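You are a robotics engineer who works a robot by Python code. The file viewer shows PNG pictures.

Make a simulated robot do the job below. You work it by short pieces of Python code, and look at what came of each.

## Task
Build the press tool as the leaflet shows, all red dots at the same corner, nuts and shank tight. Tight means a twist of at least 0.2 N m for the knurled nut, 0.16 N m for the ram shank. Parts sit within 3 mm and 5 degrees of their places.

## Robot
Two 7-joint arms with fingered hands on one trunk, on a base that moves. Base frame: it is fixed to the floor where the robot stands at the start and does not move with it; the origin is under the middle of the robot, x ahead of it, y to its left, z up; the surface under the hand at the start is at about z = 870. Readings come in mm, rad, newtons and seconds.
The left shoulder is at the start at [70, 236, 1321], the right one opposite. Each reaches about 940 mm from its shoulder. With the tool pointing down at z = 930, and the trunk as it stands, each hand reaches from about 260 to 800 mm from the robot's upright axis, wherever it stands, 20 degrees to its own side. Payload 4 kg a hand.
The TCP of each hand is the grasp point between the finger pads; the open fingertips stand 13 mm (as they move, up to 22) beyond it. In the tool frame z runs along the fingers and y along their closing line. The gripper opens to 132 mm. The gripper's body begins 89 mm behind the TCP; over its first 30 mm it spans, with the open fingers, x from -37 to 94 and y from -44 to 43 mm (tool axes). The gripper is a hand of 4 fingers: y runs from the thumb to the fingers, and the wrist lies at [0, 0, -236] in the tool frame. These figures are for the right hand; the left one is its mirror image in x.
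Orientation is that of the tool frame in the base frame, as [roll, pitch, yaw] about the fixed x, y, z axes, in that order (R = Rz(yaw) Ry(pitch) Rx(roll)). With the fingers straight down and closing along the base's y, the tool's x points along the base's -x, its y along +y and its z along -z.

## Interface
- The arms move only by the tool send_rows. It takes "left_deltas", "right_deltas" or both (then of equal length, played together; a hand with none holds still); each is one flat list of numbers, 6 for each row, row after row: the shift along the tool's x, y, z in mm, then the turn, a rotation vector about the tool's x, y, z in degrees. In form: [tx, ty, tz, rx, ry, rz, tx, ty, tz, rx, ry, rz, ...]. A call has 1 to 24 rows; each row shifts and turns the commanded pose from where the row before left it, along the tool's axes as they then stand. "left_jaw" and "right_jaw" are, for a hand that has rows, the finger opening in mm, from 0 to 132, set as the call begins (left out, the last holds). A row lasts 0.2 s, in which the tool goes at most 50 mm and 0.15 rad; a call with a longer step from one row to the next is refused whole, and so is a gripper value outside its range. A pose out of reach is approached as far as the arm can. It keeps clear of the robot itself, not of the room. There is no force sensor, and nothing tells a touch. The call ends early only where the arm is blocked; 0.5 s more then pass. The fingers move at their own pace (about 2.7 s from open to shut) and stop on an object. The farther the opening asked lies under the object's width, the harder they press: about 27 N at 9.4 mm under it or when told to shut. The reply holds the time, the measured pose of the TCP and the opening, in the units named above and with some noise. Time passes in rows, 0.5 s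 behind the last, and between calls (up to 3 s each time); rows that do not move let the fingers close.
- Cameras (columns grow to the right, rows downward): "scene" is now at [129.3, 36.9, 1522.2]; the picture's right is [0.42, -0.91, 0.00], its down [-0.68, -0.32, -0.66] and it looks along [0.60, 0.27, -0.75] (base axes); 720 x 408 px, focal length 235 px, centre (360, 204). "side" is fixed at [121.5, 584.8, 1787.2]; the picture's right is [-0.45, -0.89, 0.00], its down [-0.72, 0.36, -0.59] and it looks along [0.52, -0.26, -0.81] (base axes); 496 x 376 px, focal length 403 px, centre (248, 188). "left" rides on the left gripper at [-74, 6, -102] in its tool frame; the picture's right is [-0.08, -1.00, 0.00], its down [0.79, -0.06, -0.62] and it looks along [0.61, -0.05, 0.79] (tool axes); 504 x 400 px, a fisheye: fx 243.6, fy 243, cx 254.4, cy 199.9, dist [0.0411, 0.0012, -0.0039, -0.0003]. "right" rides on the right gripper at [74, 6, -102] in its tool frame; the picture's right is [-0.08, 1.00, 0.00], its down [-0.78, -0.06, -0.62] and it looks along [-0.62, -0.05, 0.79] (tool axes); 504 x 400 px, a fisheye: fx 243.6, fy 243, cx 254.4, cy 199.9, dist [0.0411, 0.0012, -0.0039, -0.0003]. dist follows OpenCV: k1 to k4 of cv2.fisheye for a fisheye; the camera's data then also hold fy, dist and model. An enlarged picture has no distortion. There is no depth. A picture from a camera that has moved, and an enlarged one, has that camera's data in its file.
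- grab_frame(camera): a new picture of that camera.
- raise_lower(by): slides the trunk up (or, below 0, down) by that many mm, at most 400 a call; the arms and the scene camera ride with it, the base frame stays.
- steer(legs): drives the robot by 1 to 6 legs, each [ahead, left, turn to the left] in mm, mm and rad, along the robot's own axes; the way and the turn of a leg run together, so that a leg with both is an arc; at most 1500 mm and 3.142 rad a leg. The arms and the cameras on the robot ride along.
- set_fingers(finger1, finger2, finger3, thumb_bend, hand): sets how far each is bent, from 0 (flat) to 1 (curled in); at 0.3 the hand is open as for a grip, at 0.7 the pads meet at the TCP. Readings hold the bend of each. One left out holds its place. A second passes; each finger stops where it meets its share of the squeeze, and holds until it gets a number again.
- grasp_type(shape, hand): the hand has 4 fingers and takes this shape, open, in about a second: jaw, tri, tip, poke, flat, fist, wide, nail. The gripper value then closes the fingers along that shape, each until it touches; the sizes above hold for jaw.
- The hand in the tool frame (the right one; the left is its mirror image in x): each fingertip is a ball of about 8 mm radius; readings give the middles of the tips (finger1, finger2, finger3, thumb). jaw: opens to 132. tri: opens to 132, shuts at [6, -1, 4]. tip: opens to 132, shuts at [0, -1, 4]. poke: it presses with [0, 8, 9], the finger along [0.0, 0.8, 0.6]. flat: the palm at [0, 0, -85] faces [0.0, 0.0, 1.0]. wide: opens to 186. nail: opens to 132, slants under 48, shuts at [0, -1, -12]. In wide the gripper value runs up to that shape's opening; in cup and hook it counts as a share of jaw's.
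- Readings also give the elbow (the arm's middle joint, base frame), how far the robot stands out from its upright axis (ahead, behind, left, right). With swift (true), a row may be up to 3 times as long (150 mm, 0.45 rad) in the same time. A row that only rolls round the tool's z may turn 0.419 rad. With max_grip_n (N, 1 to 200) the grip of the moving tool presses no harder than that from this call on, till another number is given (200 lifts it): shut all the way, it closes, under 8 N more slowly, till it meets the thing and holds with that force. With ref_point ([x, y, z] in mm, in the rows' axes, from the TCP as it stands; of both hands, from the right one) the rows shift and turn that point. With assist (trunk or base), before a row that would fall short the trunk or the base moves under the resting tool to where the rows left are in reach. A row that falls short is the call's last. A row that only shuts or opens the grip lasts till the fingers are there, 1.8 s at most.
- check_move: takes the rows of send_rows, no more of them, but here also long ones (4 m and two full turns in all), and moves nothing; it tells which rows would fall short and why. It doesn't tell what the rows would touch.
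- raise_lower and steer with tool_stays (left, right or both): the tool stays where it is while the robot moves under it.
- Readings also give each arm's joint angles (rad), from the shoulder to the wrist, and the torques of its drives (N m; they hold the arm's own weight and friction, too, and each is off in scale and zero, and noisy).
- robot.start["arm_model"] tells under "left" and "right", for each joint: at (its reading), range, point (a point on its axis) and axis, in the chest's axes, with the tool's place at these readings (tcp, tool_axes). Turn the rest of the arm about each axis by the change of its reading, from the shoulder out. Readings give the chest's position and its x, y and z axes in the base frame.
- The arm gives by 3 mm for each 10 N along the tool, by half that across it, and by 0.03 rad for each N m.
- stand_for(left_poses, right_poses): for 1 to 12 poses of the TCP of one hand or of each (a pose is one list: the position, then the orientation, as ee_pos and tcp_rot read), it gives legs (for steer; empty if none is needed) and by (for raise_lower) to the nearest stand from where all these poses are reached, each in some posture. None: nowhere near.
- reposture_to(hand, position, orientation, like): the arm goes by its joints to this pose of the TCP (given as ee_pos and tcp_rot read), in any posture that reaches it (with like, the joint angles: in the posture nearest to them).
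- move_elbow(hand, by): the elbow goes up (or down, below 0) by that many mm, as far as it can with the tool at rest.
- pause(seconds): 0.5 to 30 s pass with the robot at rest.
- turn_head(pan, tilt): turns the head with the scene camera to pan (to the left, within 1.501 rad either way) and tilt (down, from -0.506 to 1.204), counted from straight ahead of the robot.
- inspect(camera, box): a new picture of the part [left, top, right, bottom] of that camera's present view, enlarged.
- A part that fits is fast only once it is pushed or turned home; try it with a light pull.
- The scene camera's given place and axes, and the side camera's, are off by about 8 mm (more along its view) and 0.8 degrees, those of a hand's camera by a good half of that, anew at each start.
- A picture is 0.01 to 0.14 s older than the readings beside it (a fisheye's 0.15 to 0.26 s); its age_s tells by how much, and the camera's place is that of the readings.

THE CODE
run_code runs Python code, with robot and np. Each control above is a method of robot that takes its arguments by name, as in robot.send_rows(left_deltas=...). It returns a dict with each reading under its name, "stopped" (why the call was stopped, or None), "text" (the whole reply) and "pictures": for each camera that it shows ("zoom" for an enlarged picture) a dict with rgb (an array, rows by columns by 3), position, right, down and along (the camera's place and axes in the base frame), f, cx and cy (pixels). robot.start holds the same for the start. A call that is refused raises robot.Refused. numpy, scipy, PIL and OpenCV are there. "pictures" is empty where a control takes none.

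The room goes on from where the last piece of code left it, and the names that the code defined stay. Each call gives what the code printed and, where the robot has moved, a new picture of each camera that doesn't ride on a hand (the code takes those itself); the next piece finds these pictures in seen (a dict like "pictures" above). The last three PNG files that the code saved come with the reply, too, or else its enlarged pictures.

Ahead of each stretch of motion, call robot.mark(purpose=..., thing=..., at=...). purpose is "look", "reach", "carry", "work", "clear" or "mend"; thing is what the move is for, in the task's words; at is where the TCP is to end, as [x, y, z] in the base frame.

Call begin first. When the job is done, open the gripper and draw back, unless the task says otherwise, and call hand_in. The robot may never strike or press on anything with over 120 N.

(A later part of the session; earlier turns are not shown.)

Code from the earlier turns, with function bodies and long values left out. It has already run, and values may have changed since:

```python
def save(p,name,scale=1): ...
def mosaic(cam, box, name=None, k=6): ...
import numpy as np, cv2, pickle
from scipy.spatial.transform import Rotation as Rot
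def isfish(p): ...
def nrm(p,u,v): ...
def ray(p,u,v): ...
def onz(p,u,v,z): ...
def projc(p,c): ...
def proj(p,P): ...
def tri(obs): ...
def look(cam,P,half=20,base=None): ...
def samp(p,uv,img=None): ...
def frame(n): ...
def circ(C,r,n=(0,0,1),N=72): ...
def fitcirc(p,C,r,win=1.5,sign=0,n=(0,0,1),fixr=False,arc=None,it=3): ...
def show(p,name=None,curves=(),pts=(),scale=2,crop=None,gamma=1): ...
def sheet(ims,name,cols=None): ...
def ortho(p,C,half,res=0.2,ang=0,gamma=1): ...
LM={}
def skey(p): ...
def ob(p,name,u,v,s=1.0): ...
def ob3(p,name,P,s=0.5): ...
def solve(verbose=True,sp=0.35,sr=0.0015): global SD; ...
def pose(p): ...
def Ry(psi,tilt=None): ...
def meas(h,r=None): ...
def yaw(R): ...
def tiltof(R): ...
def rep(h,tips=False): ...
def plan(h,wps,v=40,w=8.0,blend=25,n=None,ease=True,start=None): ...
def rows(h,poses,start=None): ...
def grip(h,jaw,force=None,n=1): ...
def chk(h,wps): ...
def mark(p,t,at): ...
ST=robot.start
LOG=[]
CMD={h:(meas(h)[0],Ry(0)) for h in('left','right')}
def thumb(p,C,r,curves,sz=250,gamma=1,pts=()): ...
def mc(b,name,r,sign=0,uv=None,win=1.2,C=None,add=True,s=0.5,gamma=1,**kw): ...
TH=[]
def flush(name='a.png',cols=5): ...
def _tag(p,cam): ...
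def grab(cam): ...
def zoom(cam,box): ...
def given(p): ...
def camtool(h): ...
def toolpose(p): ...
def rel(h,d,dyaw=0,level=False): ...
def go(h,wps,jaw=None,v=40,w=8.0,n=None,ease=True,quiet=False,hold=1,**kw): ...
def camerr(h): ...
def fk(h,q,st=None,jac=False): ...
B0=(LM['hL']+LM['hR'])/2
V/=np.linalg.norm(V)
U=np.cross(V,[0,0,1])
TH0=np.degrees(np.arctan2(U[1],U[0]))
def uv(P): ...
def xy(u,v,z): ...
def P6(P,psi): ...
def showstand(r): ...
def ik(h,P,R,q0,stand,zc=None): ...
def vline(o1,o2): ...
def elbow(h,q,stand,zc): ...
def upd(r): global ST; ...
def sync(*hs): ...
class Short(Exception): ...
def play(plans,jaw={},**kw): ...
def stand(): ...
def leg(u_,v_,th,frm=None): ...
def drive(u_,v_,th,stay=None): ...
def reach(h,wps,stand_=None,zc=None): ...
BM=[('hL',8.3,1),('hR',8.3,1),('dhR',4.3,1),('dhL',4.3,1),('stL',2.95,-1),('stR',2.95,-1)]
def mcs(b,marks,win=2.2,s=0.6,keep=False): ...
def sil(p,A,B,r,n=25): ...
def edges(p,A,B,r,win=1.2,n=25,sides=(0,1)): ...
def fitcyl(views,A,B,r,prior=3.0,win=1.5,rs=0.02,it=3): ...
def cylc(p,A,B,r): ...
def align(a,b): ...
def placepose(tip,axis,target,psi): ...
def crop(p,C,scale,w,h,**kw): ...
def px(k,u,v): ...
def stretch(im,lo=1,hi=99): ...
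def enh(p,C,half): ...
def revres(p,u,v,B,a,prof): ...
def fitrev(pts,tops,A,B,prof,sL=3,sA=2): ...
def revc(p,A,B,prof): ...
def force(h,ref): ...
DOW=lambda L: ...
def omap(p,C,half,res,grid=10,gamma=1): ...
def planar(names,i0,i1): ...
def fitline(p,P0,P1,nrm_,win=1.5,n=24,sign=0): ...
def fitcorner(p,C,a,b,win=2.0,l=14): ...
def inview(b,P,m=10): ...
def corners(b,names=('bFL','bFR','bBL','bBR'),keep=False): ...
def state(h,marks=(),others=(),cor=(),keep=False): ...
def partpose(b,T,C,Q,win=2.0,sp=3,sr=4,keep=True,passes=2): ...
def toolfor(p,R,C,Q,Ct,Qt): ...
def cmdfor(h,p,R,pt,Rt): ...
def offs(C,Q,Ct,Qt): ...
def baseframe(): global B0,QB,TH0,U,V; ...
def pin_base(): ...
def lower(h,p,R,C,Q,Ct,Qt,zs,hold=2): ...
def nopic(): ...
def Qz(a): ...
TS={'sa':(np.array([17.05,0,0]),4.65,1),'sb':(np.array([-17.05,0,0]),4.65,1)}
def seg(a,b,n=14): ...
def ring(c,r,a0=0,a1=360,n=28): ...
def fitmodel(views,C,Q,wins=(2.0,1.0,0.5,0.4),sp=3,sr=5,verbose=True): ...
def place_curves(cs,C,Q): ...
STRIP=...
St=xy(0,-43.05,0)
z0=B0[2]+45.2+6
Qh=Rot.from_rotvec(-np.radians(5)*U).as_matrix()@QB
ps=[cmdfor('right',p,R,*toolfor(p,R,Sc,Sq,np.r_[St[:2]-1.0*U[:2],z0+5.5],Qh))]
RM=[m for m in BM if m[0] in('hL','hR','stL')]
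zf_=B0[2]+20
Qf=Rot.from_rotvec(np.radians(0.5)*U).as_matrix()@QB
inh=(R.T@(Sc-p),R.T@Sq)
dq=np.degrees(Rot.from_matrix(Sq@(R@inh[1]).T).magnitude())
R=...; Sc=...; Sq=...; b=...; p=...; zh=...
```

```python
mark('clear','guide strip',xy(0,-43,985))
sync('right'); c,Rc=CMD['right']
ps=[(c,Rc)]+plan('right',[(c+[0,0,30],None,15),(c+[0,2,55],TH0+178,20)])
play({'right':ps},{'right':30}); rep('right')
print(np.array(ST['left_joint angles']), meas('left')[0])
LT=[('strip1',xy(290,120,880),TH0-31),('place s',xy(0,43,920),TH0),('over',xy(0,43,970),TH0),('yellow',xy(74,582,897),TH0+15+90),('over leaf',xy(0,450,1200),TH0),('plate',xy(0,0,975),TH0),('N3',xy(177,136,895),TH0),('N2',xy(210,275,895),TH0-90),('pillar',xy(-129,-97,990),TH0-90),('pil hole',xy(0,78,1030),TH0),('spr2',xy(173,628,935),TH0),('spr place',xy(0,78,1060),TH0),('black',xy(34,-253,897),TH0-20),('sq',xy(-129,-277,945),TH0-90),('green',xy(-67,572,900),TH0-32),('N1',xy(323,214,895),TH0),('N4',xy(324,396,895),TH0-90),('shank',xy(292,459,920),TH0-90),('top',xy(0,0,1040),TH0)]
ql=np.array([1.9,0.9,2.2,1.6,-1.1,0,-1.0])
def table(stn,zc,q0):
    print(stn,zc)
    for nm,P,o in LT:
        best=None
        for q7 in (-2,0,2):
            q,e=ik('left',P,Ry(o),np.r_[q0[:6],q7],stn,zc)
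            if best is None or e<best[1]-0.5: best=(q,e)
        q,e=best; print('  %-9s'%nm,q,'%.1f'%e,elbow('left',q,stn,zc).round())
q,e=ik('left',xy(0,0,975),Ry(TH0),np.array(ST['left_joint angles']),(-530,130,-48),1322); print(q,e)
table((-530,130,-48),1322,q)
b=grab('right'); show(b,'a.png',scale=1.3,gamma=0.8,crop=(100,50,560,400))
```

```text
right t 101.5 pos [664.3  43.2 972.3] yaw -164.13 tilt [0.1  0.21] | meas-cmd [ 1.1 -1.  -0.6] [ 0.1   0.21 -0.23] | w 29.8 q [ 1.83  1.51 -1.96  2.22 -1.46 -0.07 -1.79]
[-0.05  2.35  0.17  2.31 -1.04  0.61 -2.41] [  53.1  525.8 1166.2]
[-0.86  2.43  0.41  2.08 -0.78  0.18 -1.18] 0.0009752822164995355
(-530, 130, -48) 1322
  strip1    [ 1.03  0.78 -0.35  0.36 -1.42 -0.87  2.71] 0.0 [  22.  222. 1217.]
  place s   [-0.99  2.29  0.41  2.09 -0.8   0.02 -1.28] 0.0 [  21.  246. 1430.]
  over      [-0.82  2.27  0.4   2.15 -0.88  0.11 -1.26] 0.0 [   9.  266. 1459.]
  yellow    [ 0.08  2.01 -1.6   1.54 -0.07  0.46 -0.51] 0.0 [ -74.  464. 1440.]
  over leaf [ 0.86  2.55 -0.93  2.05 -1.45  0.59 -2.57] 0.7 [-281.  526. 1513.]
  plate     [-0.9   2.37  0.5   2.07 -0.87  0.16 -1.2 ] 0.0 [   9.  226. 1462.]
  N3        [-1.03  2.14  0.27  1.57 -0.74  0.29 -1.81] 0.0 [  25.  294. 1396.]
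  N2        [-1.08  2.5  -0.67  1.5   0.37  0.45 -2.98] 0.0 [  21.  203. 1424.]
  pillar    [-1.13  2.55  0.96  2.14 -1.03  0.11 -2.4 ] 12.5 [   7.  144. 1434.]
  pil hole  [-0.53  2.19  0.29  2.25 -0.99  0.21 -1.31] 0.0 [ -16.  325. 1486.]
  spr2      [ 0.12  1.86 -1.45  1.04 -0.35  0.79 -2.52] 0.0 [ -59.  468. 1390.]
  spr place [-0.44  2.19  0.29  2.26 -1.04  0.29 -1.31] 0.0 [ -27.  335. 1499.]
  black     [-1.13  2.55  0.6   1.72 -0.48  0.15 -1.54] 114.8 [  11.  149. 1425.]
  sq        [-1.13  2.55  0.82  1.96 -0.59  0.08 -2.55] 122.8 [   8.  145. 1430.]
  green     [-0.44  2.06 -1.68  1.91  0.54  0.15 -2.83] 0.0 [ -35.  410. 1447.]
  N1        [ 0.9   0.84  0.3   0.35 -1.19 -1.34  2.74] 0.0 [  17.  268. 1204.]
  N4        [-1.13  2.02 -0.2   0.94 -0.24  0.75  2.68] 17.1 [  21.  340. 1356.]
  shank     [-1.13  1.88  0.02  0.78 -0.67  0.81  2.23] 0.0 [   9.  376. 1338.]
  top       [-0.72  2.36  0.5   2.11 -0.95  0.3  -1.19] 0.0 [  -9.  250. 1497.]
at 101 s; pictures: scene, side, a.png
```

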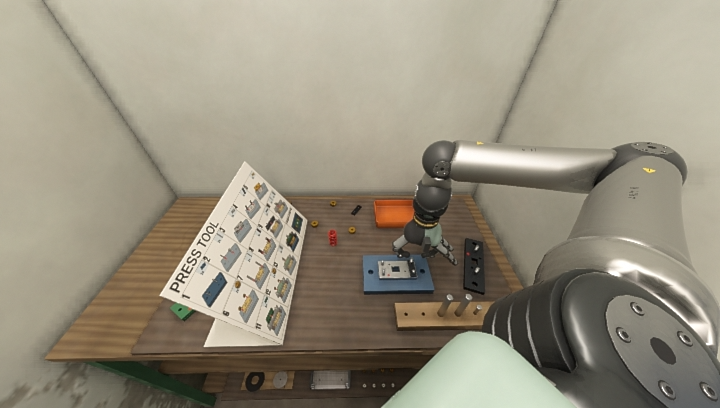

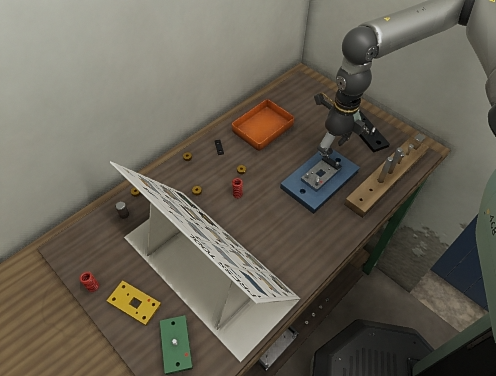

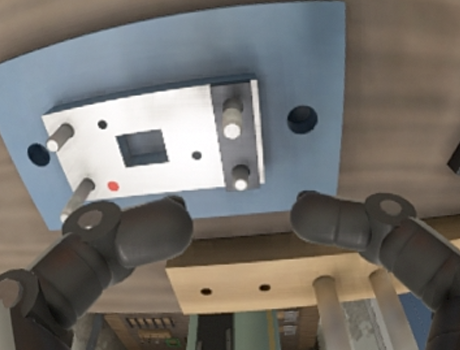

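```python
for q3 in (2.2,-2.2):
    for q5 in (1.1,-1.1):
        q,e=ik('left',xy(0,0,975),Ry(TH0),np.array([1.9,0.9,q3,1.8,q5,0,0]),(-530,130,-48),1322); print(q,round(e,1),elbow('left',q,(-530,130,-48),1322).round())
nopic()
```

```text
[ 2.16 -0.38  2.5   2.08  0.74  0.19 -0.68] 0.0 [-201.  -52. 1485.]
[ 2.19 -0.35  2.55  2.08  0.69  0.2  -0.69] 0.0 [-194.  -44. 1494.]
[ 2.05  0.93 -2.32  2.05 -1.13  0.09 -1.27] 0.0 [  28.  256. 1406.]
[ 2.05  0.93 -2.33  2.05 -1.12  0.09 -1.27] 0.0 [  27.  256. 1408.]
at 101 s; pictures: n.png
```

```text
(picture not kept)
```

```python
qn=np.array([2.05,0.93,-2.3,2.05,-1.12,0.09,-1.27])
table((-525,140,-48),1322,qn)
print(robot.check_move(left_deltas=[0,0,0,0,0,0])['text'][:200])
for stn in [stand(),(-525,120,0),(-525,140,-48)]:
    A_=Rot.from_euler('z',TH0+stn[2],degrees=True); print(stn)
    for rf in [(377,359,1166),(480,250,1200)]:
        P=xy(stn[0],stn[1],0)+A_.apply(rf); q,e=ik('left',P,Ry(TH0+stn[2]-15),qn,stn,1322); print(uv(P).round(),q,round(e,1),elbow('left',q,stn,1322).round())
    for rf in [(400,-60,1080),(430,-150,1080)]:
        P=xy(stn[0],stn[1],0)+A_.apply(rf); q,e=ik('right',P,Ry(TH0+stn[2]+90),np.array(ST['right_joint angles']),stn,1322); print('R',uv(P).round(),q,round(e,1),elbow('right',q,stn,1322).round())
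nopic()
```

```text
(-525, 140, -48) 1322
  strip1    [ 1.68  0.83 -2.55  0.9  -0.84  0.57 -2.59] 0.0 [  43.  226. 1323.]
  place s   [ 1.91  1.01 -2.32  2.06 -1.08 -0.05 -1.34] 0.0 [  38.  288. 1368.]
  over      [ 2.04  1.04 -2.3   2.12 -1.18  0.03 -1.3 ] 0.0 [  32.  303. 1390.]
  yellow    [ 1.71  2.19 -1.94  1.41 -1.31 -0.04 -1.24] 0.0 [-198.  576. 1286.]
  over leaf [ 0.45  2.5  -1.08  1.61 -1.45  1.06  2.98] 98.8 [-200.  475. 1563.]
  plate     [ 1.99  0.92 -2.25  2.04 -1.16  0.08 -1.26] 0.0 [  35.  259. 1398.]
  N3        [ 1.89  1.16 -2.42  1.53 -1.02  0.15 -1.94] 0.0 [  31.  335. 1349.]
  N2        [ 1.95  1.43 -2.41  1.41 -1.12  0.12  2.39] 0.0 [  -3.  421. 1325.]
  pillar    [ 1.99  0.49 -2.17  2.08 -1.06  0.14 -2.36] 0.0 [  -1.  120. 1435.]
  pil hole  [ 2.23  1.18 -2.28  2.23 -1.36  0.13 -1.33] 0.0 [  17.  356. 1399.]
  spr2      [ 0.83  1.82 -1.65  0.96 -0.95  0.58 -2.98] 0.0 [ -77.  508. 1356.]
  spr place [ 2.29  1.18 -2.25  2.23 -1.42  0.2  -1.33] 0.0 [  13.  360. 1409.]
  black     [ 1.63  0.13 -2.28  0.91 -1.01  0.46 -1.76] 0.0 [ -56.    2. 1322.]
  sq        [ 1.83  0.01 -2.26  1.35 -0.95  0.4  -2.5 ] 0.0 [ -92.  -21. 1392.]
  green     [ 0.05  2.13 -1.86  1.96  0.2   0.17 -2.98] 0.0 [ -85.  467. 1479.]
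  N1        [ 1.64  0.93 -2.52  0.73 -0.91  0.66 -2.3 ] 0.0 [  43.  261. 1311.]
  N4        [ 1.52  1.13 -2.55  0.53 -0.87  0.81  2.13] 0.0 [  32.  331. 1288.]
  shank     [ 1.75  1.32 -2.55  0.66 -1.04  0.64  1.9 ] 0.0 [  12.  390. 1314.]
  top       [ 2.14  0.94 -2.21  2.07 -1.27  0.21 -1.24] 0.0 [  26.  274. 1428.]
every row is in reach
left fingertips at the last pose, as now bent (base frame): [[25.0, 597.0, 1160.0], [7.0, 583.0, 1160.0], [-11.0, 569.0, 1160.0], [100.0, 465.0, 1161.0]]
[-524.93   96.43   35.3 ]
[-425.  607. 1166.] [ 2.84  1.08 -2.55  2.26 -1.45  0.52 -2.47] 1.4 [-713.  615. 1486.]
[-278.  578. 1200.] [ 2.47  0.71 -2.2   1.93 -1.37  0.61 -2.33] 0.0 [-570.  605. 1529.]
R [-164.  279. 1080.] [ 1.88  0.4  -1.66  2.13 -1.45  0.25  0.16] 0.0 [ -12.   39. 1418.]
R [ -87.  223. 1080.] [ 1.92  0.65 -1.76  2.14 -1.45  0.25 -0.09] 0.0 [   2.  -47. 1418.]
(-525, 120, 0)
[-148.  479. 1166.] [ 2.84  1.08 -2.55  2.26 -1.45  0.52 -2.47] 1.4 [-379.  652. 1486.]
[ -45.  370. 1200.] [ 2.47  0.71 -2.2   1.93 -1.37  0.61 -2.33] 0.0 [-267.  561. 1529.]
R [-125.   60. 1080.] [ 1.88  0.4  -1.66  2.13 -1.45  0.25  0.16] 0.0 [-139. -224. 1418.]
R [ -95.  -30. 1080.] [ 1.92  0.65 -1.76  2.14 -1.45  0.25 -0.09] 0.0 [-178. -302. 1418.]
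(-525, 140, -48)
[  -6.  100. 1166.] [ 2.84  1.08 -2.55  2.26 -1.45  0.52 -2.47] 1.4 [ -32.  387. 1486.]
[ -18.  -49. 1200.] [ 2.47  0.71 -2.2   1.93 -1.37  0.61 -2.33] 0.0 [ -25.  244. 1529.]
R [-302. -197. 1080.] [ 1.88  0.4  -1.66  2.13 -1.45  0.25  0.16] 0.0 [-522. -377. 1418.]
R [-349. -280. 1080.] [ 1.92  0.65 -1.76  2.14 -1.45  0.25 -0.09] 0.0 [-606. -400. 1418.]
at 101 s; pictures: scene, side, n.png
```

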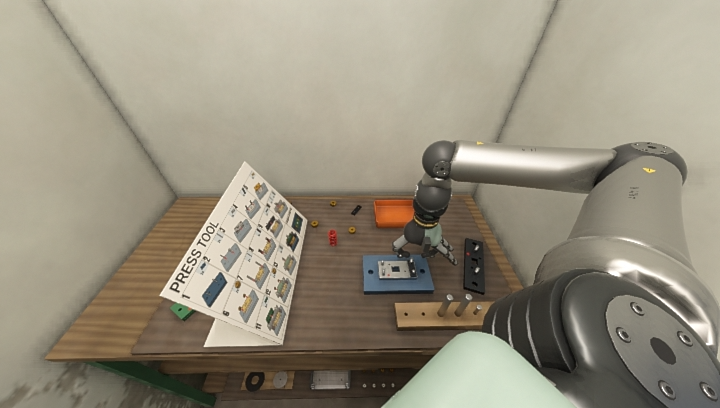

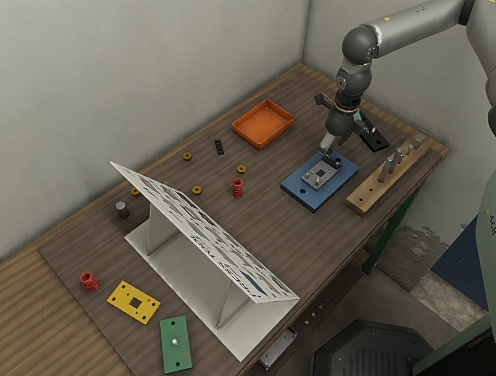

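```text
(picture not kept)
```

```python
S1c=(LM['s1a']+LM['s1b'])/2; e=LM['s1a']-LM['s1b']; ps1=np.degrees(np.arctan2(e[1],e[0])); print(uv(S1c),ps1,uv(LM['N1']),uv(LM['sp1']),uv(LM['N3']))
stn=(-523,140,40)
reach('right',[(xy(150,20,975),100),(xy(230,80,970),30),(S1c+[0,0,35],ps1-15),(S1c+[0,0,-12],ps1-15),(xy(0,43,965),TH0),(xy(0,43,915),TH0)],stn)
mark('reach','guide strip',S1c)
sync('right')
go('right',[(xy(70,-10,978),150),(xy(170,45,978),80)],w=8.5,hold=0)
drive(*stn,'right')
go('right',[(xy(250,95,965),ps1+5),(S1c+[0,0,32],ps1-15,20)],jaw=34,w=8.5,hold=2)
b=grab('right'); show(b,'a.png',pts=[LM['s1a'],LM['s1b'],LM['N1']],scale=1.6,gamma=0.7)
```

```text
[289.03 119.57 889.97] -13.203539740961563 [322.39 213.19 897.93] [126.19 200.21 943.76] [177.09 135.76 897.93]
   [150.  20. 975.] [ 1.78  1.38 -1.91  1.68 -1.43  0.02 -0.44] miss 0.0 elbow [ -30. -194. 1329.]
   [230.  80. 970.] [ 1.64  1.08 -1.81  1.23 -1.41  0.09  0.64] miss 0.0 elbow [  15.  -99. 1325.]
   [289. 120. 925.] [ 1.47  0.74 -1.74  0.58 -1.38  0.16  1.37] miss 0.0 elbow [  28.   18. 1287.]
   [289. 120. 878.] [ 1.39  0.66 -1.8   0.44 -1.29  0.24  1.34] miss 0.0 elbow [  23.   42. 1259.]
   [ -0.  43. 965.] [ 1.69  1.52 -1.84  2.26 -1.45 -0.09  1.43] miss 0.0 elbow [ -58. -230. 1317.]
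   [ -0.  43. 915.] [ 1.59  1.48 -1.92  2.19 -1.29 -0.19  1.38] miss 0.0 elbow [ -51. -222. 1310.]
right t 105.0 pos [794.3 182.3 976.1] yaw 80.13 tilt [-0.09  0.17] | meas-cmd [-0.73  2.21 -1.9 ] [-0.09  0.17  0.13] | w 29.8 q [ 1.85  1.02 -2.09  1.51 -1.3   0.17  0.01]
stand [-522.87  142.99   40.17] [('left', array([-52.2,  34.3,   0.8]), array([-742.,  577., 1566.])), ('right', array([ 0.3, -1.5,  2.1]), array([ -15., -162., 1348.]))]
right t 110.7 pos [887.1 286.9 922.1] yaw -28.22 tilt [-0.08 -0.22] | meas-cmd [ 2.1  -1.04  0.13] [-0.08 -0.22 -0.02] | w 31.9 q [ 1.56  0.77 -2.    0.72 -1.26  0.31  1.51]
  tips [[23.0, 102.2, -11.5], [0.0, 25.4, -11.6], [-23.6, 101.9, -11.2], [-1.0, -26.5, -12.2]] bend [0.0, 0.64, 0.01, 0.5]
at 111 s; pictures: scene, side, a.png
```

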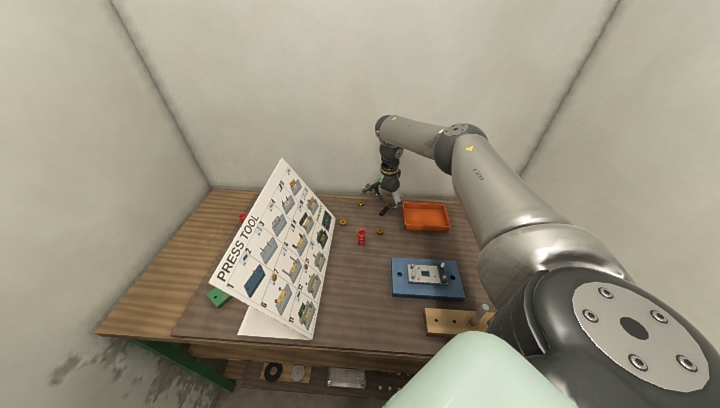

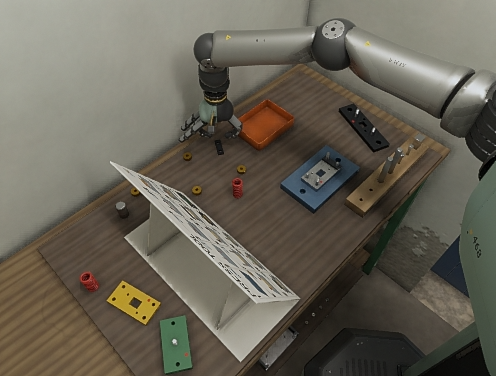

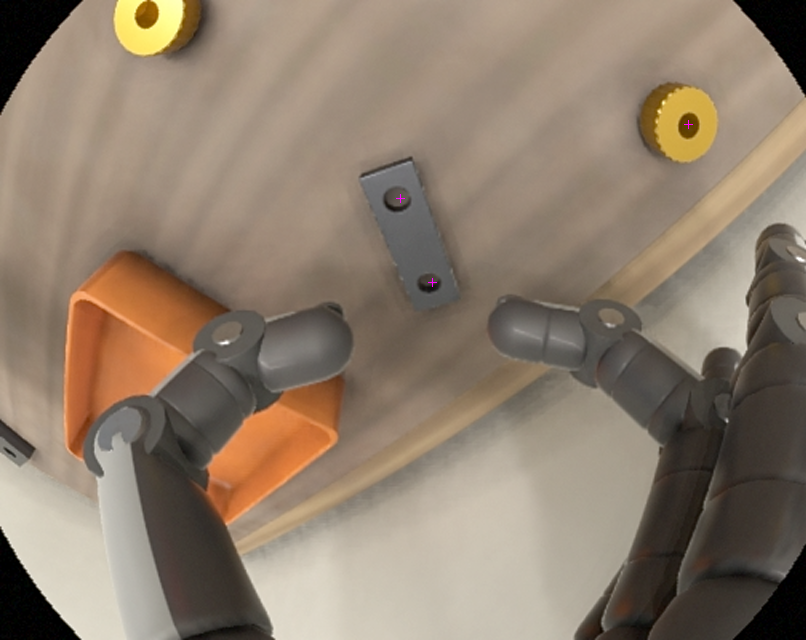

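```python
p,R=toolpose(b)
Sc,Sq=partpose(b,TS,onz(b,413/1.6,241/1.6,890.2),Qz(ps1),win=3,sp=2,sr=1,keep=False)
print(uv(Sc),'in tool',R.T@(Sc-p))
Nc=mc(b,'N1',4.2,1,add=False); No=mc(b,'N1',12,0,add=False,win=2); print('nut in tool',R.T@(Nc-p))
print('mat edge',[uv(onz(b,u_/1.6,v_/1.6,884.2)).round() for u_,v_ in [(740,160),(470,385)]],'table edge',[uv(onz(b,u_/1.6,v_/1.6,877)).round() for u_,v_ in [(750,208),(480,405)]])
zn=look('right',Nc,18); zs=look('side',Nc,10)
print('spare',[uv(p+R@np.array(t)).round() for t in ST['right_fingertips']])
sheet([show(zn,None,scale=1,curves=[circ(No,12),circ(No-[0,0,12],12)]),crop(zs,Nc,6,504,504,curves=[circ(No,12),circ(No-[0,0,12],12)])],'a.png'); TH.clear()
```

```text
part [('sa', 4.41, 0.0), ('sb', 4.62, 0.0)] sd [0.38 0.24 0.92] [0.99 0.88 0.19]
[288.22 118.81 891.05] in tool [ 2.39 -1.26 31.04]
N1 [888.27 387.27 897.93] moved [ 0.63 -0.03] r 4.42 rms 0.02 inl 1.00
N1 [888.31 387.28 897.93] moved [ 0.67 -0.01] r 12.32 rms 0.04 inl 0.89
nut in tool [46.26 89.03 24.34]
mat edge [array([361., 232., 884.]), array([360.,  76., 884.])] table edge [array([393., 231., 877.]), array([382.,  62., 877.])]
spare [array([348., 205., 934.]), array([309., 136., 934.]), array([381., 171., 934.]), array([272.,  99., 934.])]
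at 111 s; pictures: a.png
```

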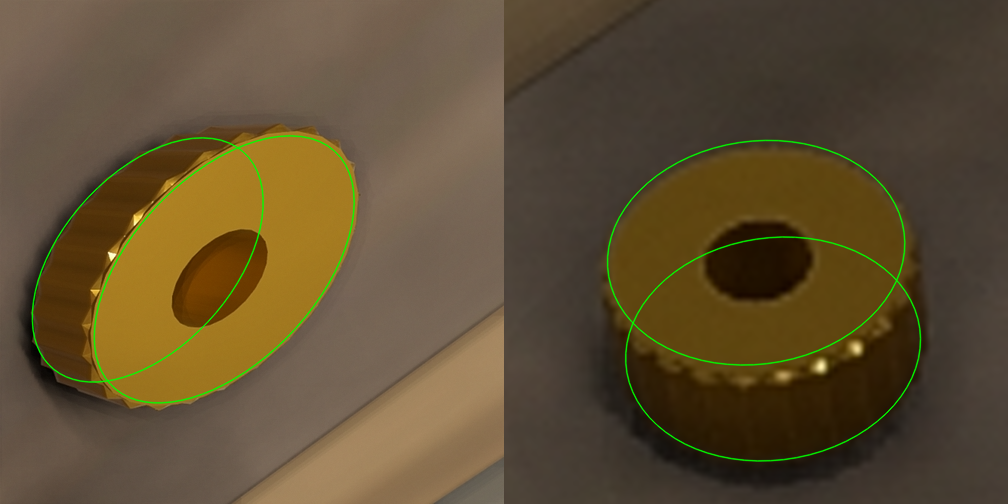

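```python
sync('right'); c,Rc=CMD['right']; d=-0.3*R[:,1]+0.6*R[:,0]; d[2]=877.8-p[2]; Rn=Qz(-0.5)@Ry(yaw(Rc))
go('right',[(c+[d[0],d[1],-22],Rn,13),(c+d+[0,0,5],Rn,8),(c+d,Rn,3)],hold=1); ref=LOG[-2]; print(force('right',ref))
b=grab('right'); p,R=toolpose(b)
Sc2,Sq2=partpose(b,TS,np.r_[Sc[:2],890.2],Sq,win=2.5,sp=2,sr=1,keep=False); print('in tool',R.T@(Sc2-p))
if (R.T@(Sc2-p))[2]<-10.3:
    c,Rc=CMD['right']; play({'right':[(c+[0,0,0.6],Rc)]*4},{'right':0},max_grip_n=6); rep('right',True)
b=grab('right'); show(b,'a.png',scale=1.6,gamma=0.7,crop=(100,100,806,480))
```

```text
right t 112.5 pos [886.2 287.7 878.4] yaw -28.62 tilt [ 0.13 -0.07] | meas-cmd [-0.23  0.78  0.6 ] [ 0.13 -0.07  0.1 ] | w 32.4 q [ 1.46  0.71 -2.    0.61 -1.19  0.35  1.5 ]
[-0.08 -1.38 -0.74]
part [('sa', 4.37, 0.0), ('sb', 4.61, 0.0)] sd [0.54 0.35 0.86] [0.99 0.84 0.25]
in tool [  2.    -1.65 -11.32]
right t 113.8 pos [885.4 289.5 879.6] yaw -28.62 tilt [ 0.13 -0.07] | meas-cmd [-1.03  2.58  1.2 ] [ 0.13 -0.07  0.1 ] | w 14.8 q [ 1.46  0.71 -2.    0.6  -1.19  0.35  1.5 ]
  tips [[23.0, 102.2, -11.5], [-0.5, 14.1, -10.9], [-23.6, 101.9, -11.2], [0.2, -18.9, -11.3]] bend [0.0, 0.72, 0.02, 0.54]
at 114 s; pictures: scene, side, a.png
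```

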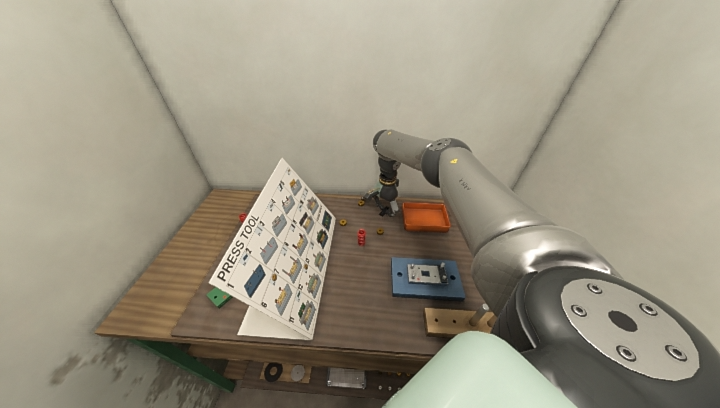

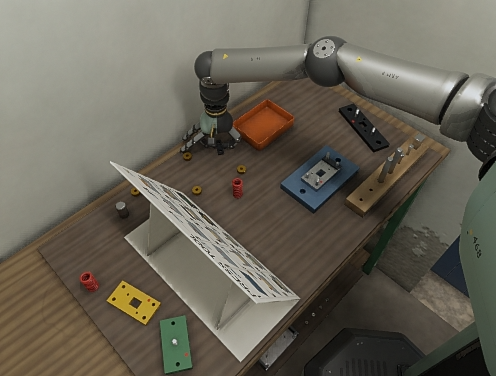

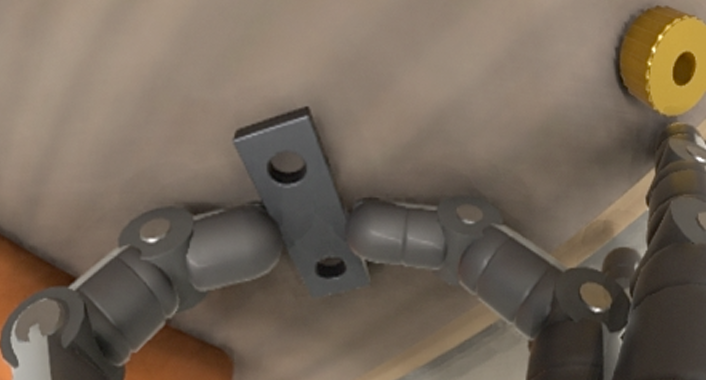

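```python
mark('carry','guide strip',xy(0,43,916))
inh=(R.T@(Sc2-p),R.T@Sq2)
c,Rc=CMD['right']
play({'right':[(c+[0,0,z_],Rc) for z_ in (0,0.5,1,4,11,19,25,25)]}); rep('right',True)
b=grab('right'); p,R=toolpose(b)
Sc,Sq=p+R@inh[0],R@inh[1]
zh=look('right',[Sc+Sq@[30,0,-6],Sc+Sq@[-30,0,0]],14); zs=look('side',Sc,10)
sheet([show(zh,None,curves=place_curves(STRIP[:2],Sc,Sq),scale=1.2,gamma=0.7),crop(zs,Sc,4,500,600,gamma=0.7)],'a.png')
```

```text
right t 115.6 pos [885.7 289.7 903.4] yaw -28.63 tilt [0.22 0.21] | meas-cmd [-0.73  2.78 -0.  ] [0.22 0.21 0.1 ] | w 10.8 q [ 1.5   0.73 -1.99  0.64 -1.24  0.34  1.49]
  tips [[22.6, 89.3, -1.7], [-0.7, 12.2, -11.0], [-22.9, 77.0, 2.3], [-0.1, -16.8, -11.7]] bend [0.14, 0.73, 0.26, 0.55]
at 116 s; pictures: scene, side, a.png
```

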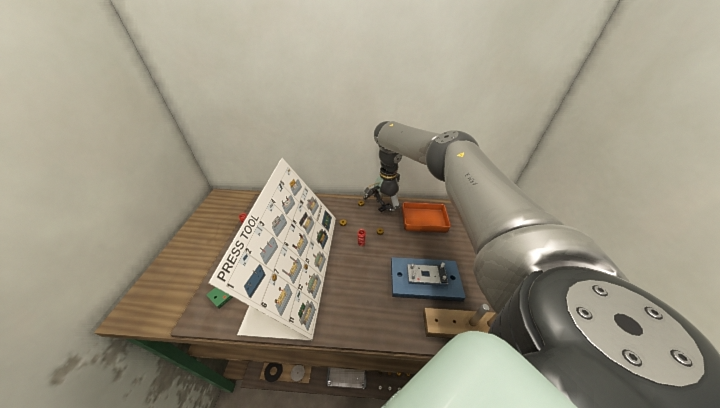

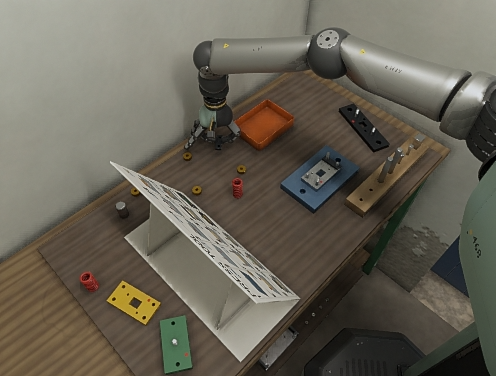

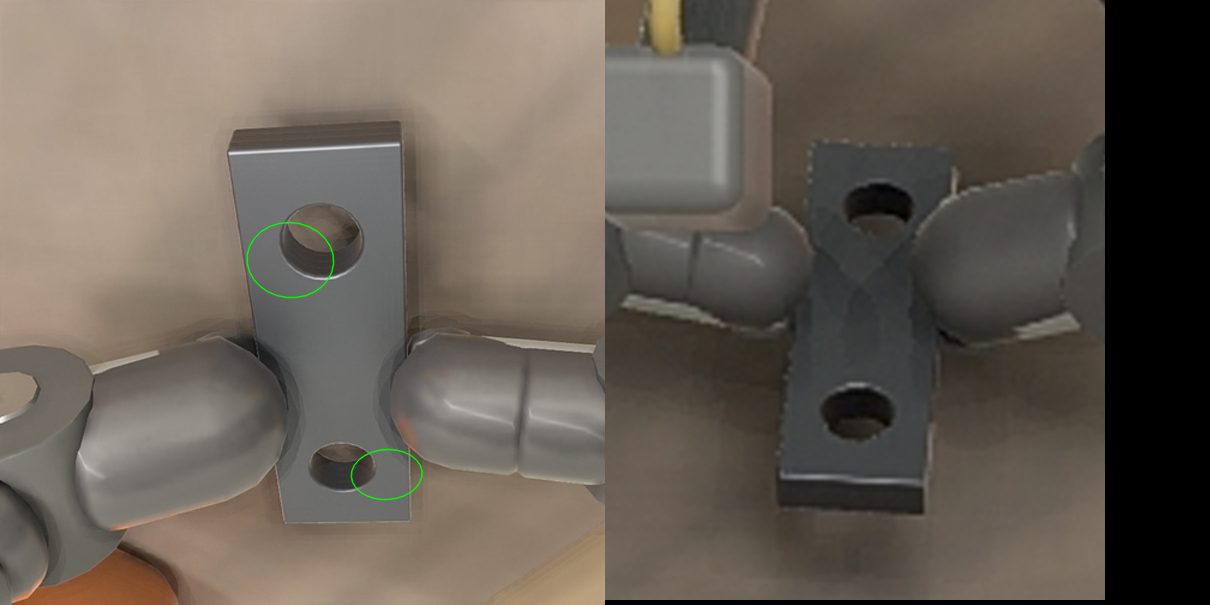

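```python
Sc,Sq=fitmodel([(zh,STRIP)],p+R@[2.3,-2.2,-7.5],Qz(yaw(R)+180),wins=(2,1.5,1,.5,.4))
inh=(R.T@(Sc-p),R.T@Sq); print(inh[0],np.degrees(Rot.from_matrix(Sq@Qz(yaw(R)-180).T).as_rotvec()))
QB2=QB@Qz(180); St=xy(0,43.05,0)
Rt=QB2@inh[1].T; Pt=np.r_[St[:2],B0[2]+45.2+6+6]-Rt@inh[0]; print(yaw(Rt),tiltof(Rt))
sync('right'); c=CMD['right'][0]
go('right',[(c+[-10,-6,40],None,20),(xy(190,90,968),-10,30),(Pt+[8,3,8],Rt,30),(Pt,Rt,10)],hold=3)
RM=[m for m in BM if m[0] in('hL','hR','stR')]
b,p,R=state('right',RM,cor=('bFL','bFR'))
Sc,Sq=p+R@inh[0],R@inh[1]
zh=look('right',[Sc+Sq@[30,0,-6],Sc+Sq@[-30,0,0]],12)
Sc,Sq=fitmodel([(zh,STRIP)],Sc,Sq); offs(Sc,Sq,np.r_[St[:2],zf_],QB2); print('in tool',R.T@(Sc-p),inh[0])
show(zh,'a.png',curves=place_curves(STRIP,Sc,Sq)+[circ(LM['stLf']+[0,0,14],4.45)],scale=1.2,gamma=0.7,crop=(130,0,480,605))
```

```text
model inl 0.82 n 154 sd [0.07 0.05 0.14] [0.53 0.28 0.06]
[ 0.83 -3.04 -7.01] [ 1.2  -2.05 -0.06]
18.174609902367752 [-2.4   0.87]
right t 119.3 pos [632.5 126.6 956.7] yaw 18.02 tilt [-2.33  0.93] | meas-cmd [-1.28 -1.68  0.36] [ 0.07  0.05 -0.15] | w 10.7 q [ 1.8   1.47 -2.    2.23 -1.43 -0.08  1.45]
right hL(0.6,-0.3) hR(1.1,-1.5) stR(1.6,-1.4)
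right ~bFL(0.1,-0.2) ~bFR(0.4,-2.2)
true [632.32 127.15 955.62] uv [ -1.11  45.23 955.62] true-read [-0.18  0.55 -1.08] rot [0.05 0.16 0.12] cam [ 63.5    1.45 -87.89]
model inl 0.90 n 154 sd [0.07 0.02 0.12] [0.44 0.2  0.05]
part off: u -2.11 v -0.08 z 37.15 | about u -1.03 v 1.14 z -0.18
in tool [ 1.24 -2.51 -7.69] [ 0.83 -3.04 -7.01]
at 119 s; pictures: scene, side, a.png
```

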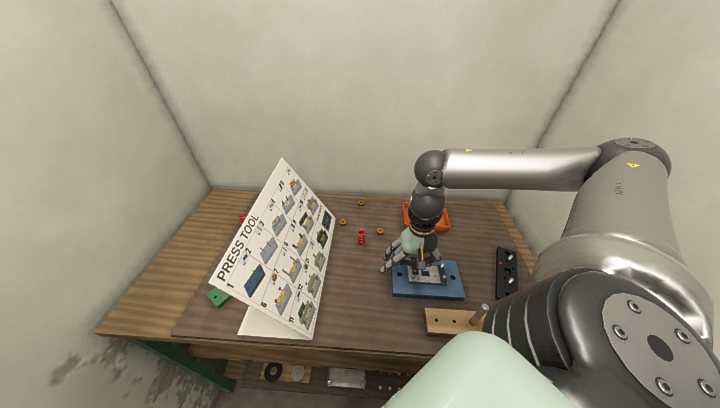

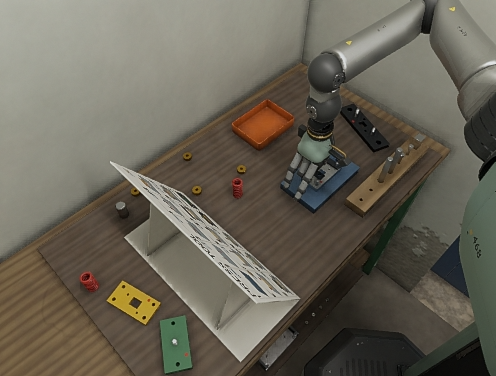

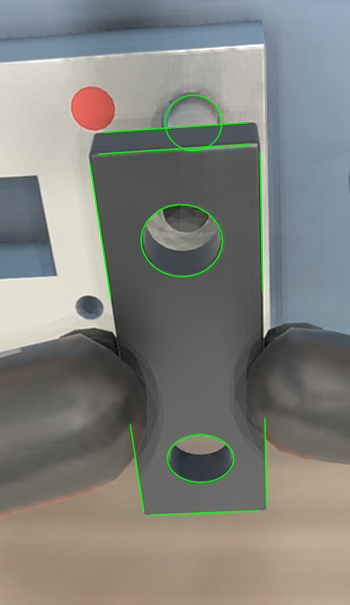

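```python
def stripstate(curves,reg=True):
    global Sc,Sq,p,R,b,zh
    if reg: b,p,R=state('right',RM,cor=('bFL','bFR'))
    else: b=grab('right'); p,R=toolpose(b)
    Sc,Sq=p+R@inh[0],R@inh[1]
    zh=look('right',[Sc+Sq@[30,0,-6],Sc+Sq@[-30,0,0]],12)
    Sc,Sq=fitmodel([(zh,curves)],Sc,Sq); offs(Sc,Sq,np.r_[St[:2],zf_],QB2)
    dq=np.degrees(Rot.from_matrix(Sq@(R@inh[1]).T).magnitude()); dp=np.linalg.norm(R.T@(Sc-p)-inh[0]); print('slip',round(dp,2),round(dq,2))
    return dp<1.5 and dq<4
inh=(R.T@(Sc-p),R.T@Sq)
lower('right',p,R,Sc,Sq,St,QB2,[zf_+o for o in (35.5,33,31,29,26,22)],hold=2)
if stripstate(STRIP[1:]) and Sc[2]<zf_+25:
    inh=(R.T@(Sc-p),R.T@Sq)
    lower('right',p,R,Sc,Sq,St,QB2,[zf_+o for o in (20.5,18.5,16.5,14,11)],hold=1)
    if stripstate(STRIP[1:],False):
        c,Rc=CMD['right']; ref=LOG[-1]
        play({'right':[(c+[0,0,dz],Rc) for dz in (-3,-6.5,-9,-10.5,-10.5)]}); rep('right',True); print(force('right',ref))
        stripstate(STRIP[3:])
show(zh,'a.png',curves=place_curves(STRIP,Sc,Sq),scale=1.0,gamma=0.7,crop=(100,0,400,504))
```

```text
right t 121.0 pos [636.1 127.6 941. ] yaw 18.49 tilt [-1.5  -0.14] | meas-cmd [ 0.25 -1.59 -0.25] [-0.43 -0.24  0.17] | w 10.8 q [ 1.76  1.47 -2.01  2.22 -1.38 -0.13  1.42]
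force [-0.33 -1.05  1.24]
right hL(1.0,-0.5) ~hR(1.0,-0.1) stR(0.8,-0.2)
right bFL(1.3,-0.5) bFR(0.9,-0.1)
true [635.01 127.97 941.28] uv [  1.7   45.17 941.28] true-read [-1.09  0.37  0.28] rot [0.09 0.04 0.16] cam [ 63.54   1.48 -87.89]
model inl 0.95 n 124 sd [0.07 0.03 0.12] [0.42 0.2  0.06]
part off: u 0.51 v -0.15 z 22.79 | about u -2.81 v -0.30 z 0.34
slip 0.08 2.25
right t 122.4 pos [633.6 128.7 931.1] yaw 18.12 tilt [1.47 1.14] | meas-cmd [-1.58 -0.82  1.53] [-0.03 -0.12  0.14] | w 11.8 q [ 1.74  1.51 -2.02  2.21 -1.31 -0.14  1.37]
force [ 0.17  0.   -8.32]
model inl 0.82 n 115 sd [0.09 0.04 0.16] [0.42 0.2  0.08]
part off: u -3.04 v 0.05 z 14.22 | about u 0.72 v 6.33 z -0.26
slip 3.06 6.27
at 122 s; pictures: scene, side, a.png
```

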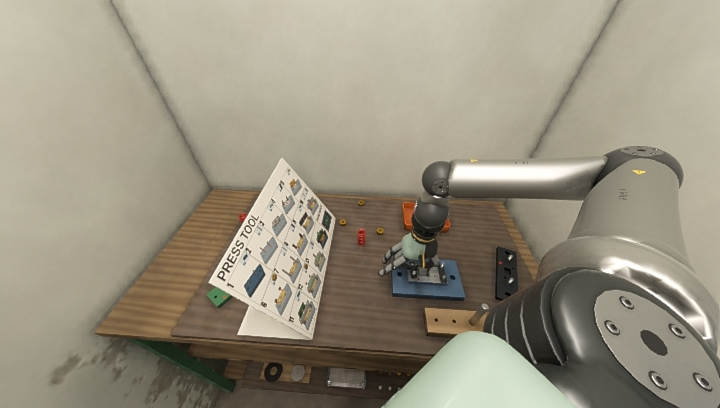

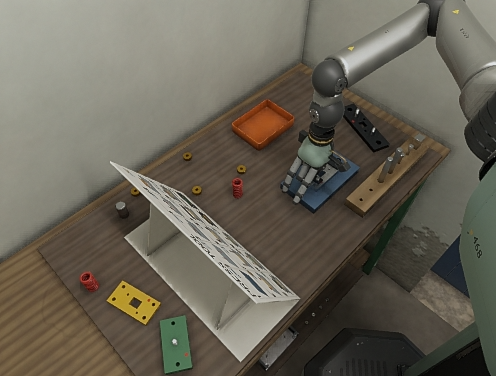

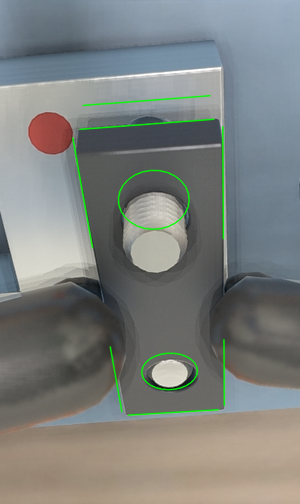

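```python
b,p,R=state('right',BM[:2]+BM[4:],cor=('bFL','bFR'))
Sc,Sq=fitmodel([(zh,STRIP[1:]+[ring([17.05,0,0],4.6,-70,70,14)])],xy(0,43.05,zf_+14.5),Rot.from_rotvec(np.radians(6)*V).as_matrix()@QB2,wins=(1.5,1,.7,.5,.4)); offs(Sc,Sq,np.r_[St[:2],zf_],QB2)
for x_ in (17.05,-17.05): print(uv(Sc+Sq@[x_,0,-6])-[0,0,B0[2]])
print(R.T@(Sc-p))
zs=look('scene',Sc,15)
sheet([show(zh,None,curves=place_curves(STRIP,Sc,Sq)+[circ(LM['stL'],2.95),circ(LM['dhL']+[0,0,31.5],3)],scale=1.5,gamma=0.7,crop=(180,120,560,680)),crop(zs,Sc,5,500,560,gamma=0.7,curves=place_curves(STRIP,Sc,Sq))],'a.png')
```

```text
right hL(-0.9,-0.3) ~hR(-0.8,-0.2) stL(-0.9,-0.3) ~stR(-0.8,2.5)
right bFL(-0.8,-0.3)
true [634.41 128.95 931.23] uv [  1.44  46.29 931.23] true-read [0.81 0.25 0.13] rot [-0.15  0.03  0.03] cam [ 63.51   1.49 -87.9 ]
model inl 0.85 n 136 sd [0.09 0.04 0.14] [0.4  0.19 0.08]
part off: u 0.93 v 0.13 z 13.00 | about u 1.11 v 9.14 z -0.04
[-16.86  43.29  29.79]
[16.81 43.31 24.37]
[ 0.61 -2.87 -8.11]
at 122 s; pictures: a.png
```

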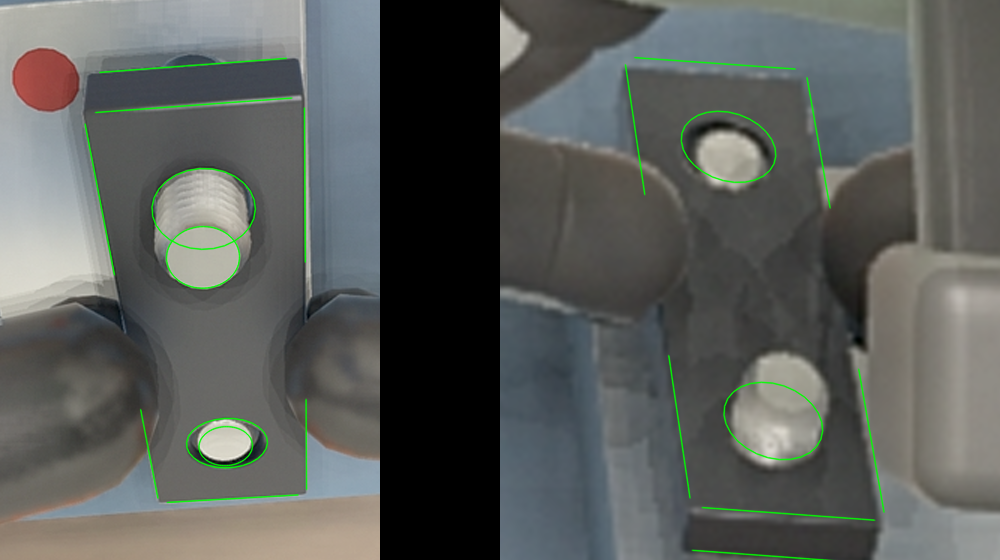

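```python
mark('mend','guide strip',xy(0,43,930))
Qn=Rot.from_rotvec(np.radians(2.5)*V).as_matrix()@QB2
Ct=xy(-17.2,43.05,B0[2]+30.3)-Qn@[17.05,0,-6]
c,Rc=CMD['right']; CMDp,CMDr=cmdfor('right',p,R,*toolfor(p,R,Sc,Sq,Ct,Qn))
inh=(R.T@(Sc-p),R.T@Sq)
ref=LOG[-2]
ps=plan('right',[(c+[0,0,2],Rc,3),(CMDp+[0,0,2.2],CMDr,3)],w=3.5,ease=False); play({'right':ps+ps[-1:]*2}); rep('right',True); print(force('right',ref))
b,p,R=state('right',BM[:2]+BM[4:],cor=('bFL','bFR'))
Sc,Sq=p+R@inh[0],R@inh[1]; zh=look('right',[Sc+Sq@[30,0,-6],Sc+Sq@[-30,0,0]],12)
SP=STRIP[1:]+[ring([17.05,0,0],4.6,-70,70,14)]
Sc,Sq=fitmodel([(zh,SP)],Sc,Sq,wins=(1.2,1,.7,.5,.4)); offs(Sc,Sq,np.r_[St[:2],zf_],QB2)
for x_ in (17.05,-17.05): print(uv(Sc+Sq@[x_,0,-6])-[0,0,B0[2]])
show(zh,'a.png',curves=place_curves(STRIP,Sc,Sq),scale=1.0,gamma=0.7,crop=(100,0,400,504))
```

```text
right t 123.5 pos [635.  127.5 933.4] yaw 18.10 tilt [ 2.57 -5.37] | meas-cmd [-0.35 -1.77 -0.98] [ 0.05  0.02 -0.08] | w 11.2 q [ 1.73  1.52 -2.02  2.3  -1.32 -0.29  1.45]
  tips [[22.6, 89.3, -1.7], [0.0, 11.8, -11.3], [-22.9, 77.0, 2.3], [-0.4, -18.1, -13.6]] bend [0.14, 0.73, 0.26, 0.54]
[-0.27 -2.36 -0.12]
right hL(-0.2,-1.0) ~hR(-0.6,-0.2) stL(-0.3,-0.9) ~stR(-1.4,-1.0)
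right bFL(-0.2,-0.9)
true [635.18 128.38 933.51] uv [  2.    45.5  933.51] true-read [0.18 0.88 0.11] rot [0.01 0.14 0.15] cam [ 63.49   1.52 -87.9 ]
model inl 0.85 n 140 sd [0.1  0.03 0.12] [0.43 0.19 0.06]
part off: u 0.54 v -0.53 z 14.97 | about u 0.52 v 1.02 z -0.24
[-16.61  42.64  29.27]
[17.48 42.5  28.66]
at 124 s; pictures: scene, side, a.png
```

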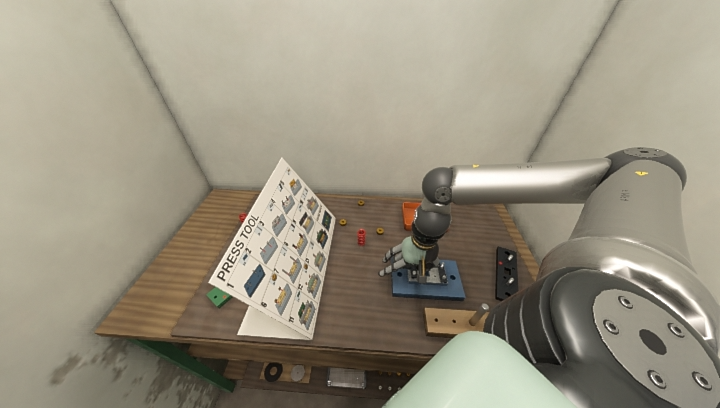

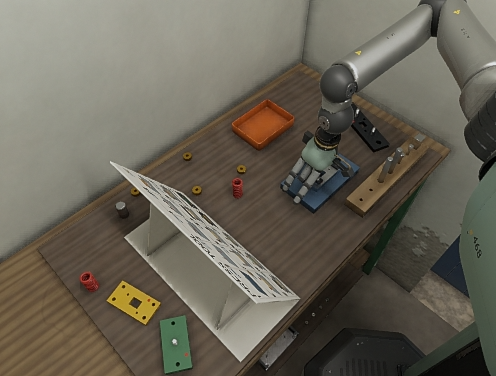

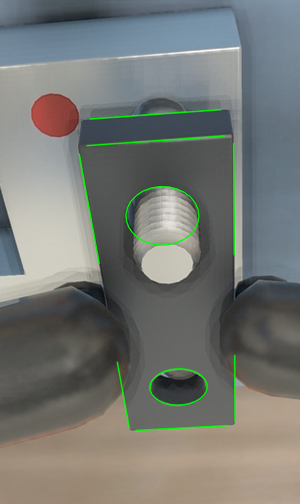

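```python
mark('carry','guide strip',xy(0,43,918))
inh=(R.T@(Sc-p),R.T@Sq); c,Rc=CMD['right']; c0=c-0.6*U+0.4*V; ref=LOG[-1]
play({'right':[(c0+[0,0,dz],Rc) for dz in (0,-1,-2.5,-4.5,-4.5)]}); rep('right'); print(force('right',ref))
if stripstate(SP,False):
    c,Rc=CMD['right']; ref=LOG[-1]
    play({'right':[(c+[0,0,dz],Rc) for dz in (-2.5,-5.5,-8,-9.5,-9.5)]}); rep('right',True); print(force('right',ref))
    stripstate(SP[2:])
show(zh,'a.png',curves=place_curves(STRIP,Sc,Sq),scale=1.0,gamma=0.7,crop=(100,0,400,504))
```

```text
right t 124.8 pos [633.7 128.9 932.1] yaw 18.28 tilt [ 2.62 -5.29] | meas-cmd [-0.96 -0.57  2.22] [0.09 0.1  0.09] | w 11.8 q [ 1.72  1.52 -2.02  2.3  -1.31 -0.29  1.44]
[-0.12  1.61 -7.26]
model inl 0.83 n 133 sd [0.19 0.08 0.25] [0.55 0.32 0.1 ]
part off: u -3.21 v 0.07 z 16.50 | about u 0.15 v 0.30 z -0.32
slip 3.89 0.84
at 125 s; pictures: scene, side, a.png
```

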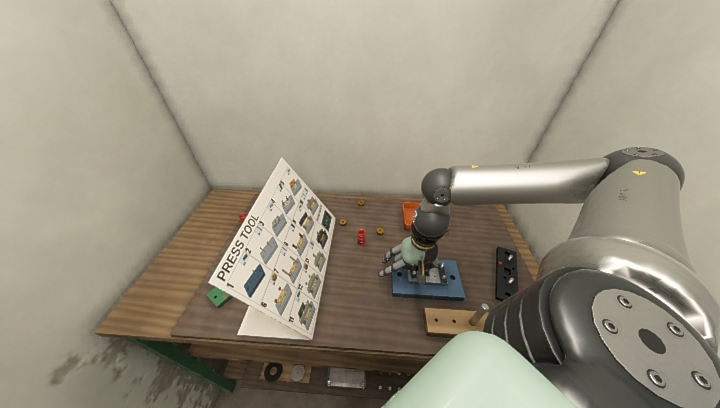

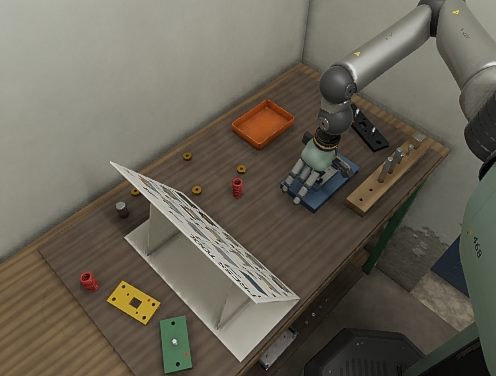

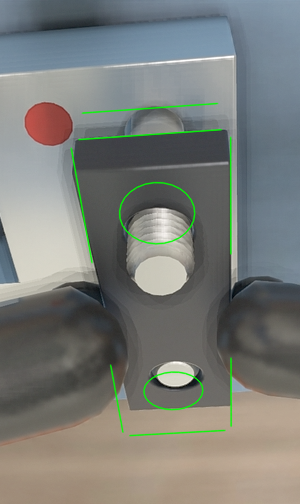

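```python
b,p,R=state('right',BM[:2]+BM[4:],cor=('bFL','bFR'))
Sc,Sq=fitmodel([(zh,SP)],xy(0.5,43.05,zf_+13.5),Rot.from_rotvec(np.radians(7)*V).as_matrix()@QB2,wins=(1.2,1,.7,.5,.4)); offs(Sc,Sq,np.r_[St[:2],zf_],QB2)
for x_ in (17.05,-17.05): print(uv(Sc+Sq@[x_,0,-6])-[0,0,B0[2]])
print(R.T@(Sc-p))
zq=look('right',Sc+Sq@[17,0,0],8); zs=look('side',Sc,10); zc_=look('scene',Sc,15)
sheet([show(zq,None,curves=place_curves(STRIP[:1],Sc,Sq)+[circ(LM['stL'],2.95)],scale=1.0,gamma=0.6),crop(zs,Sc,6,500,504,gamma=0.7),crop(zc_,Sc,5,500,504,gamma=0.7)],'a.png')
```

```text
right hL(-1.1,0.3) ~hR(-0.1,0.2) stL(-0.8,0.1) ~stR(3.4,-1.3)
right bFL(-1.6,0.2)
true [635.1  128.99 931.37] uv [  2.11  46.11 931.37] true-read [ 1.4   0.09 -0.73] rot [-0.03  0.03  0.09] cam [ 63.45   1.5  -87.87]
model inl 0.79 n 138 sd [0.11 0.04 0.13] [0.38 0.18 0.08]
part off: u 1.22 v -0.07 z 12.90 | about u 1.22 v 9.32 z 0.34
[-16.58  42.97  29.74]
[17.07 43.24 24.22]
[ 0.1  -3.01 -7.88]
at 125 s; pictures: a.png
```

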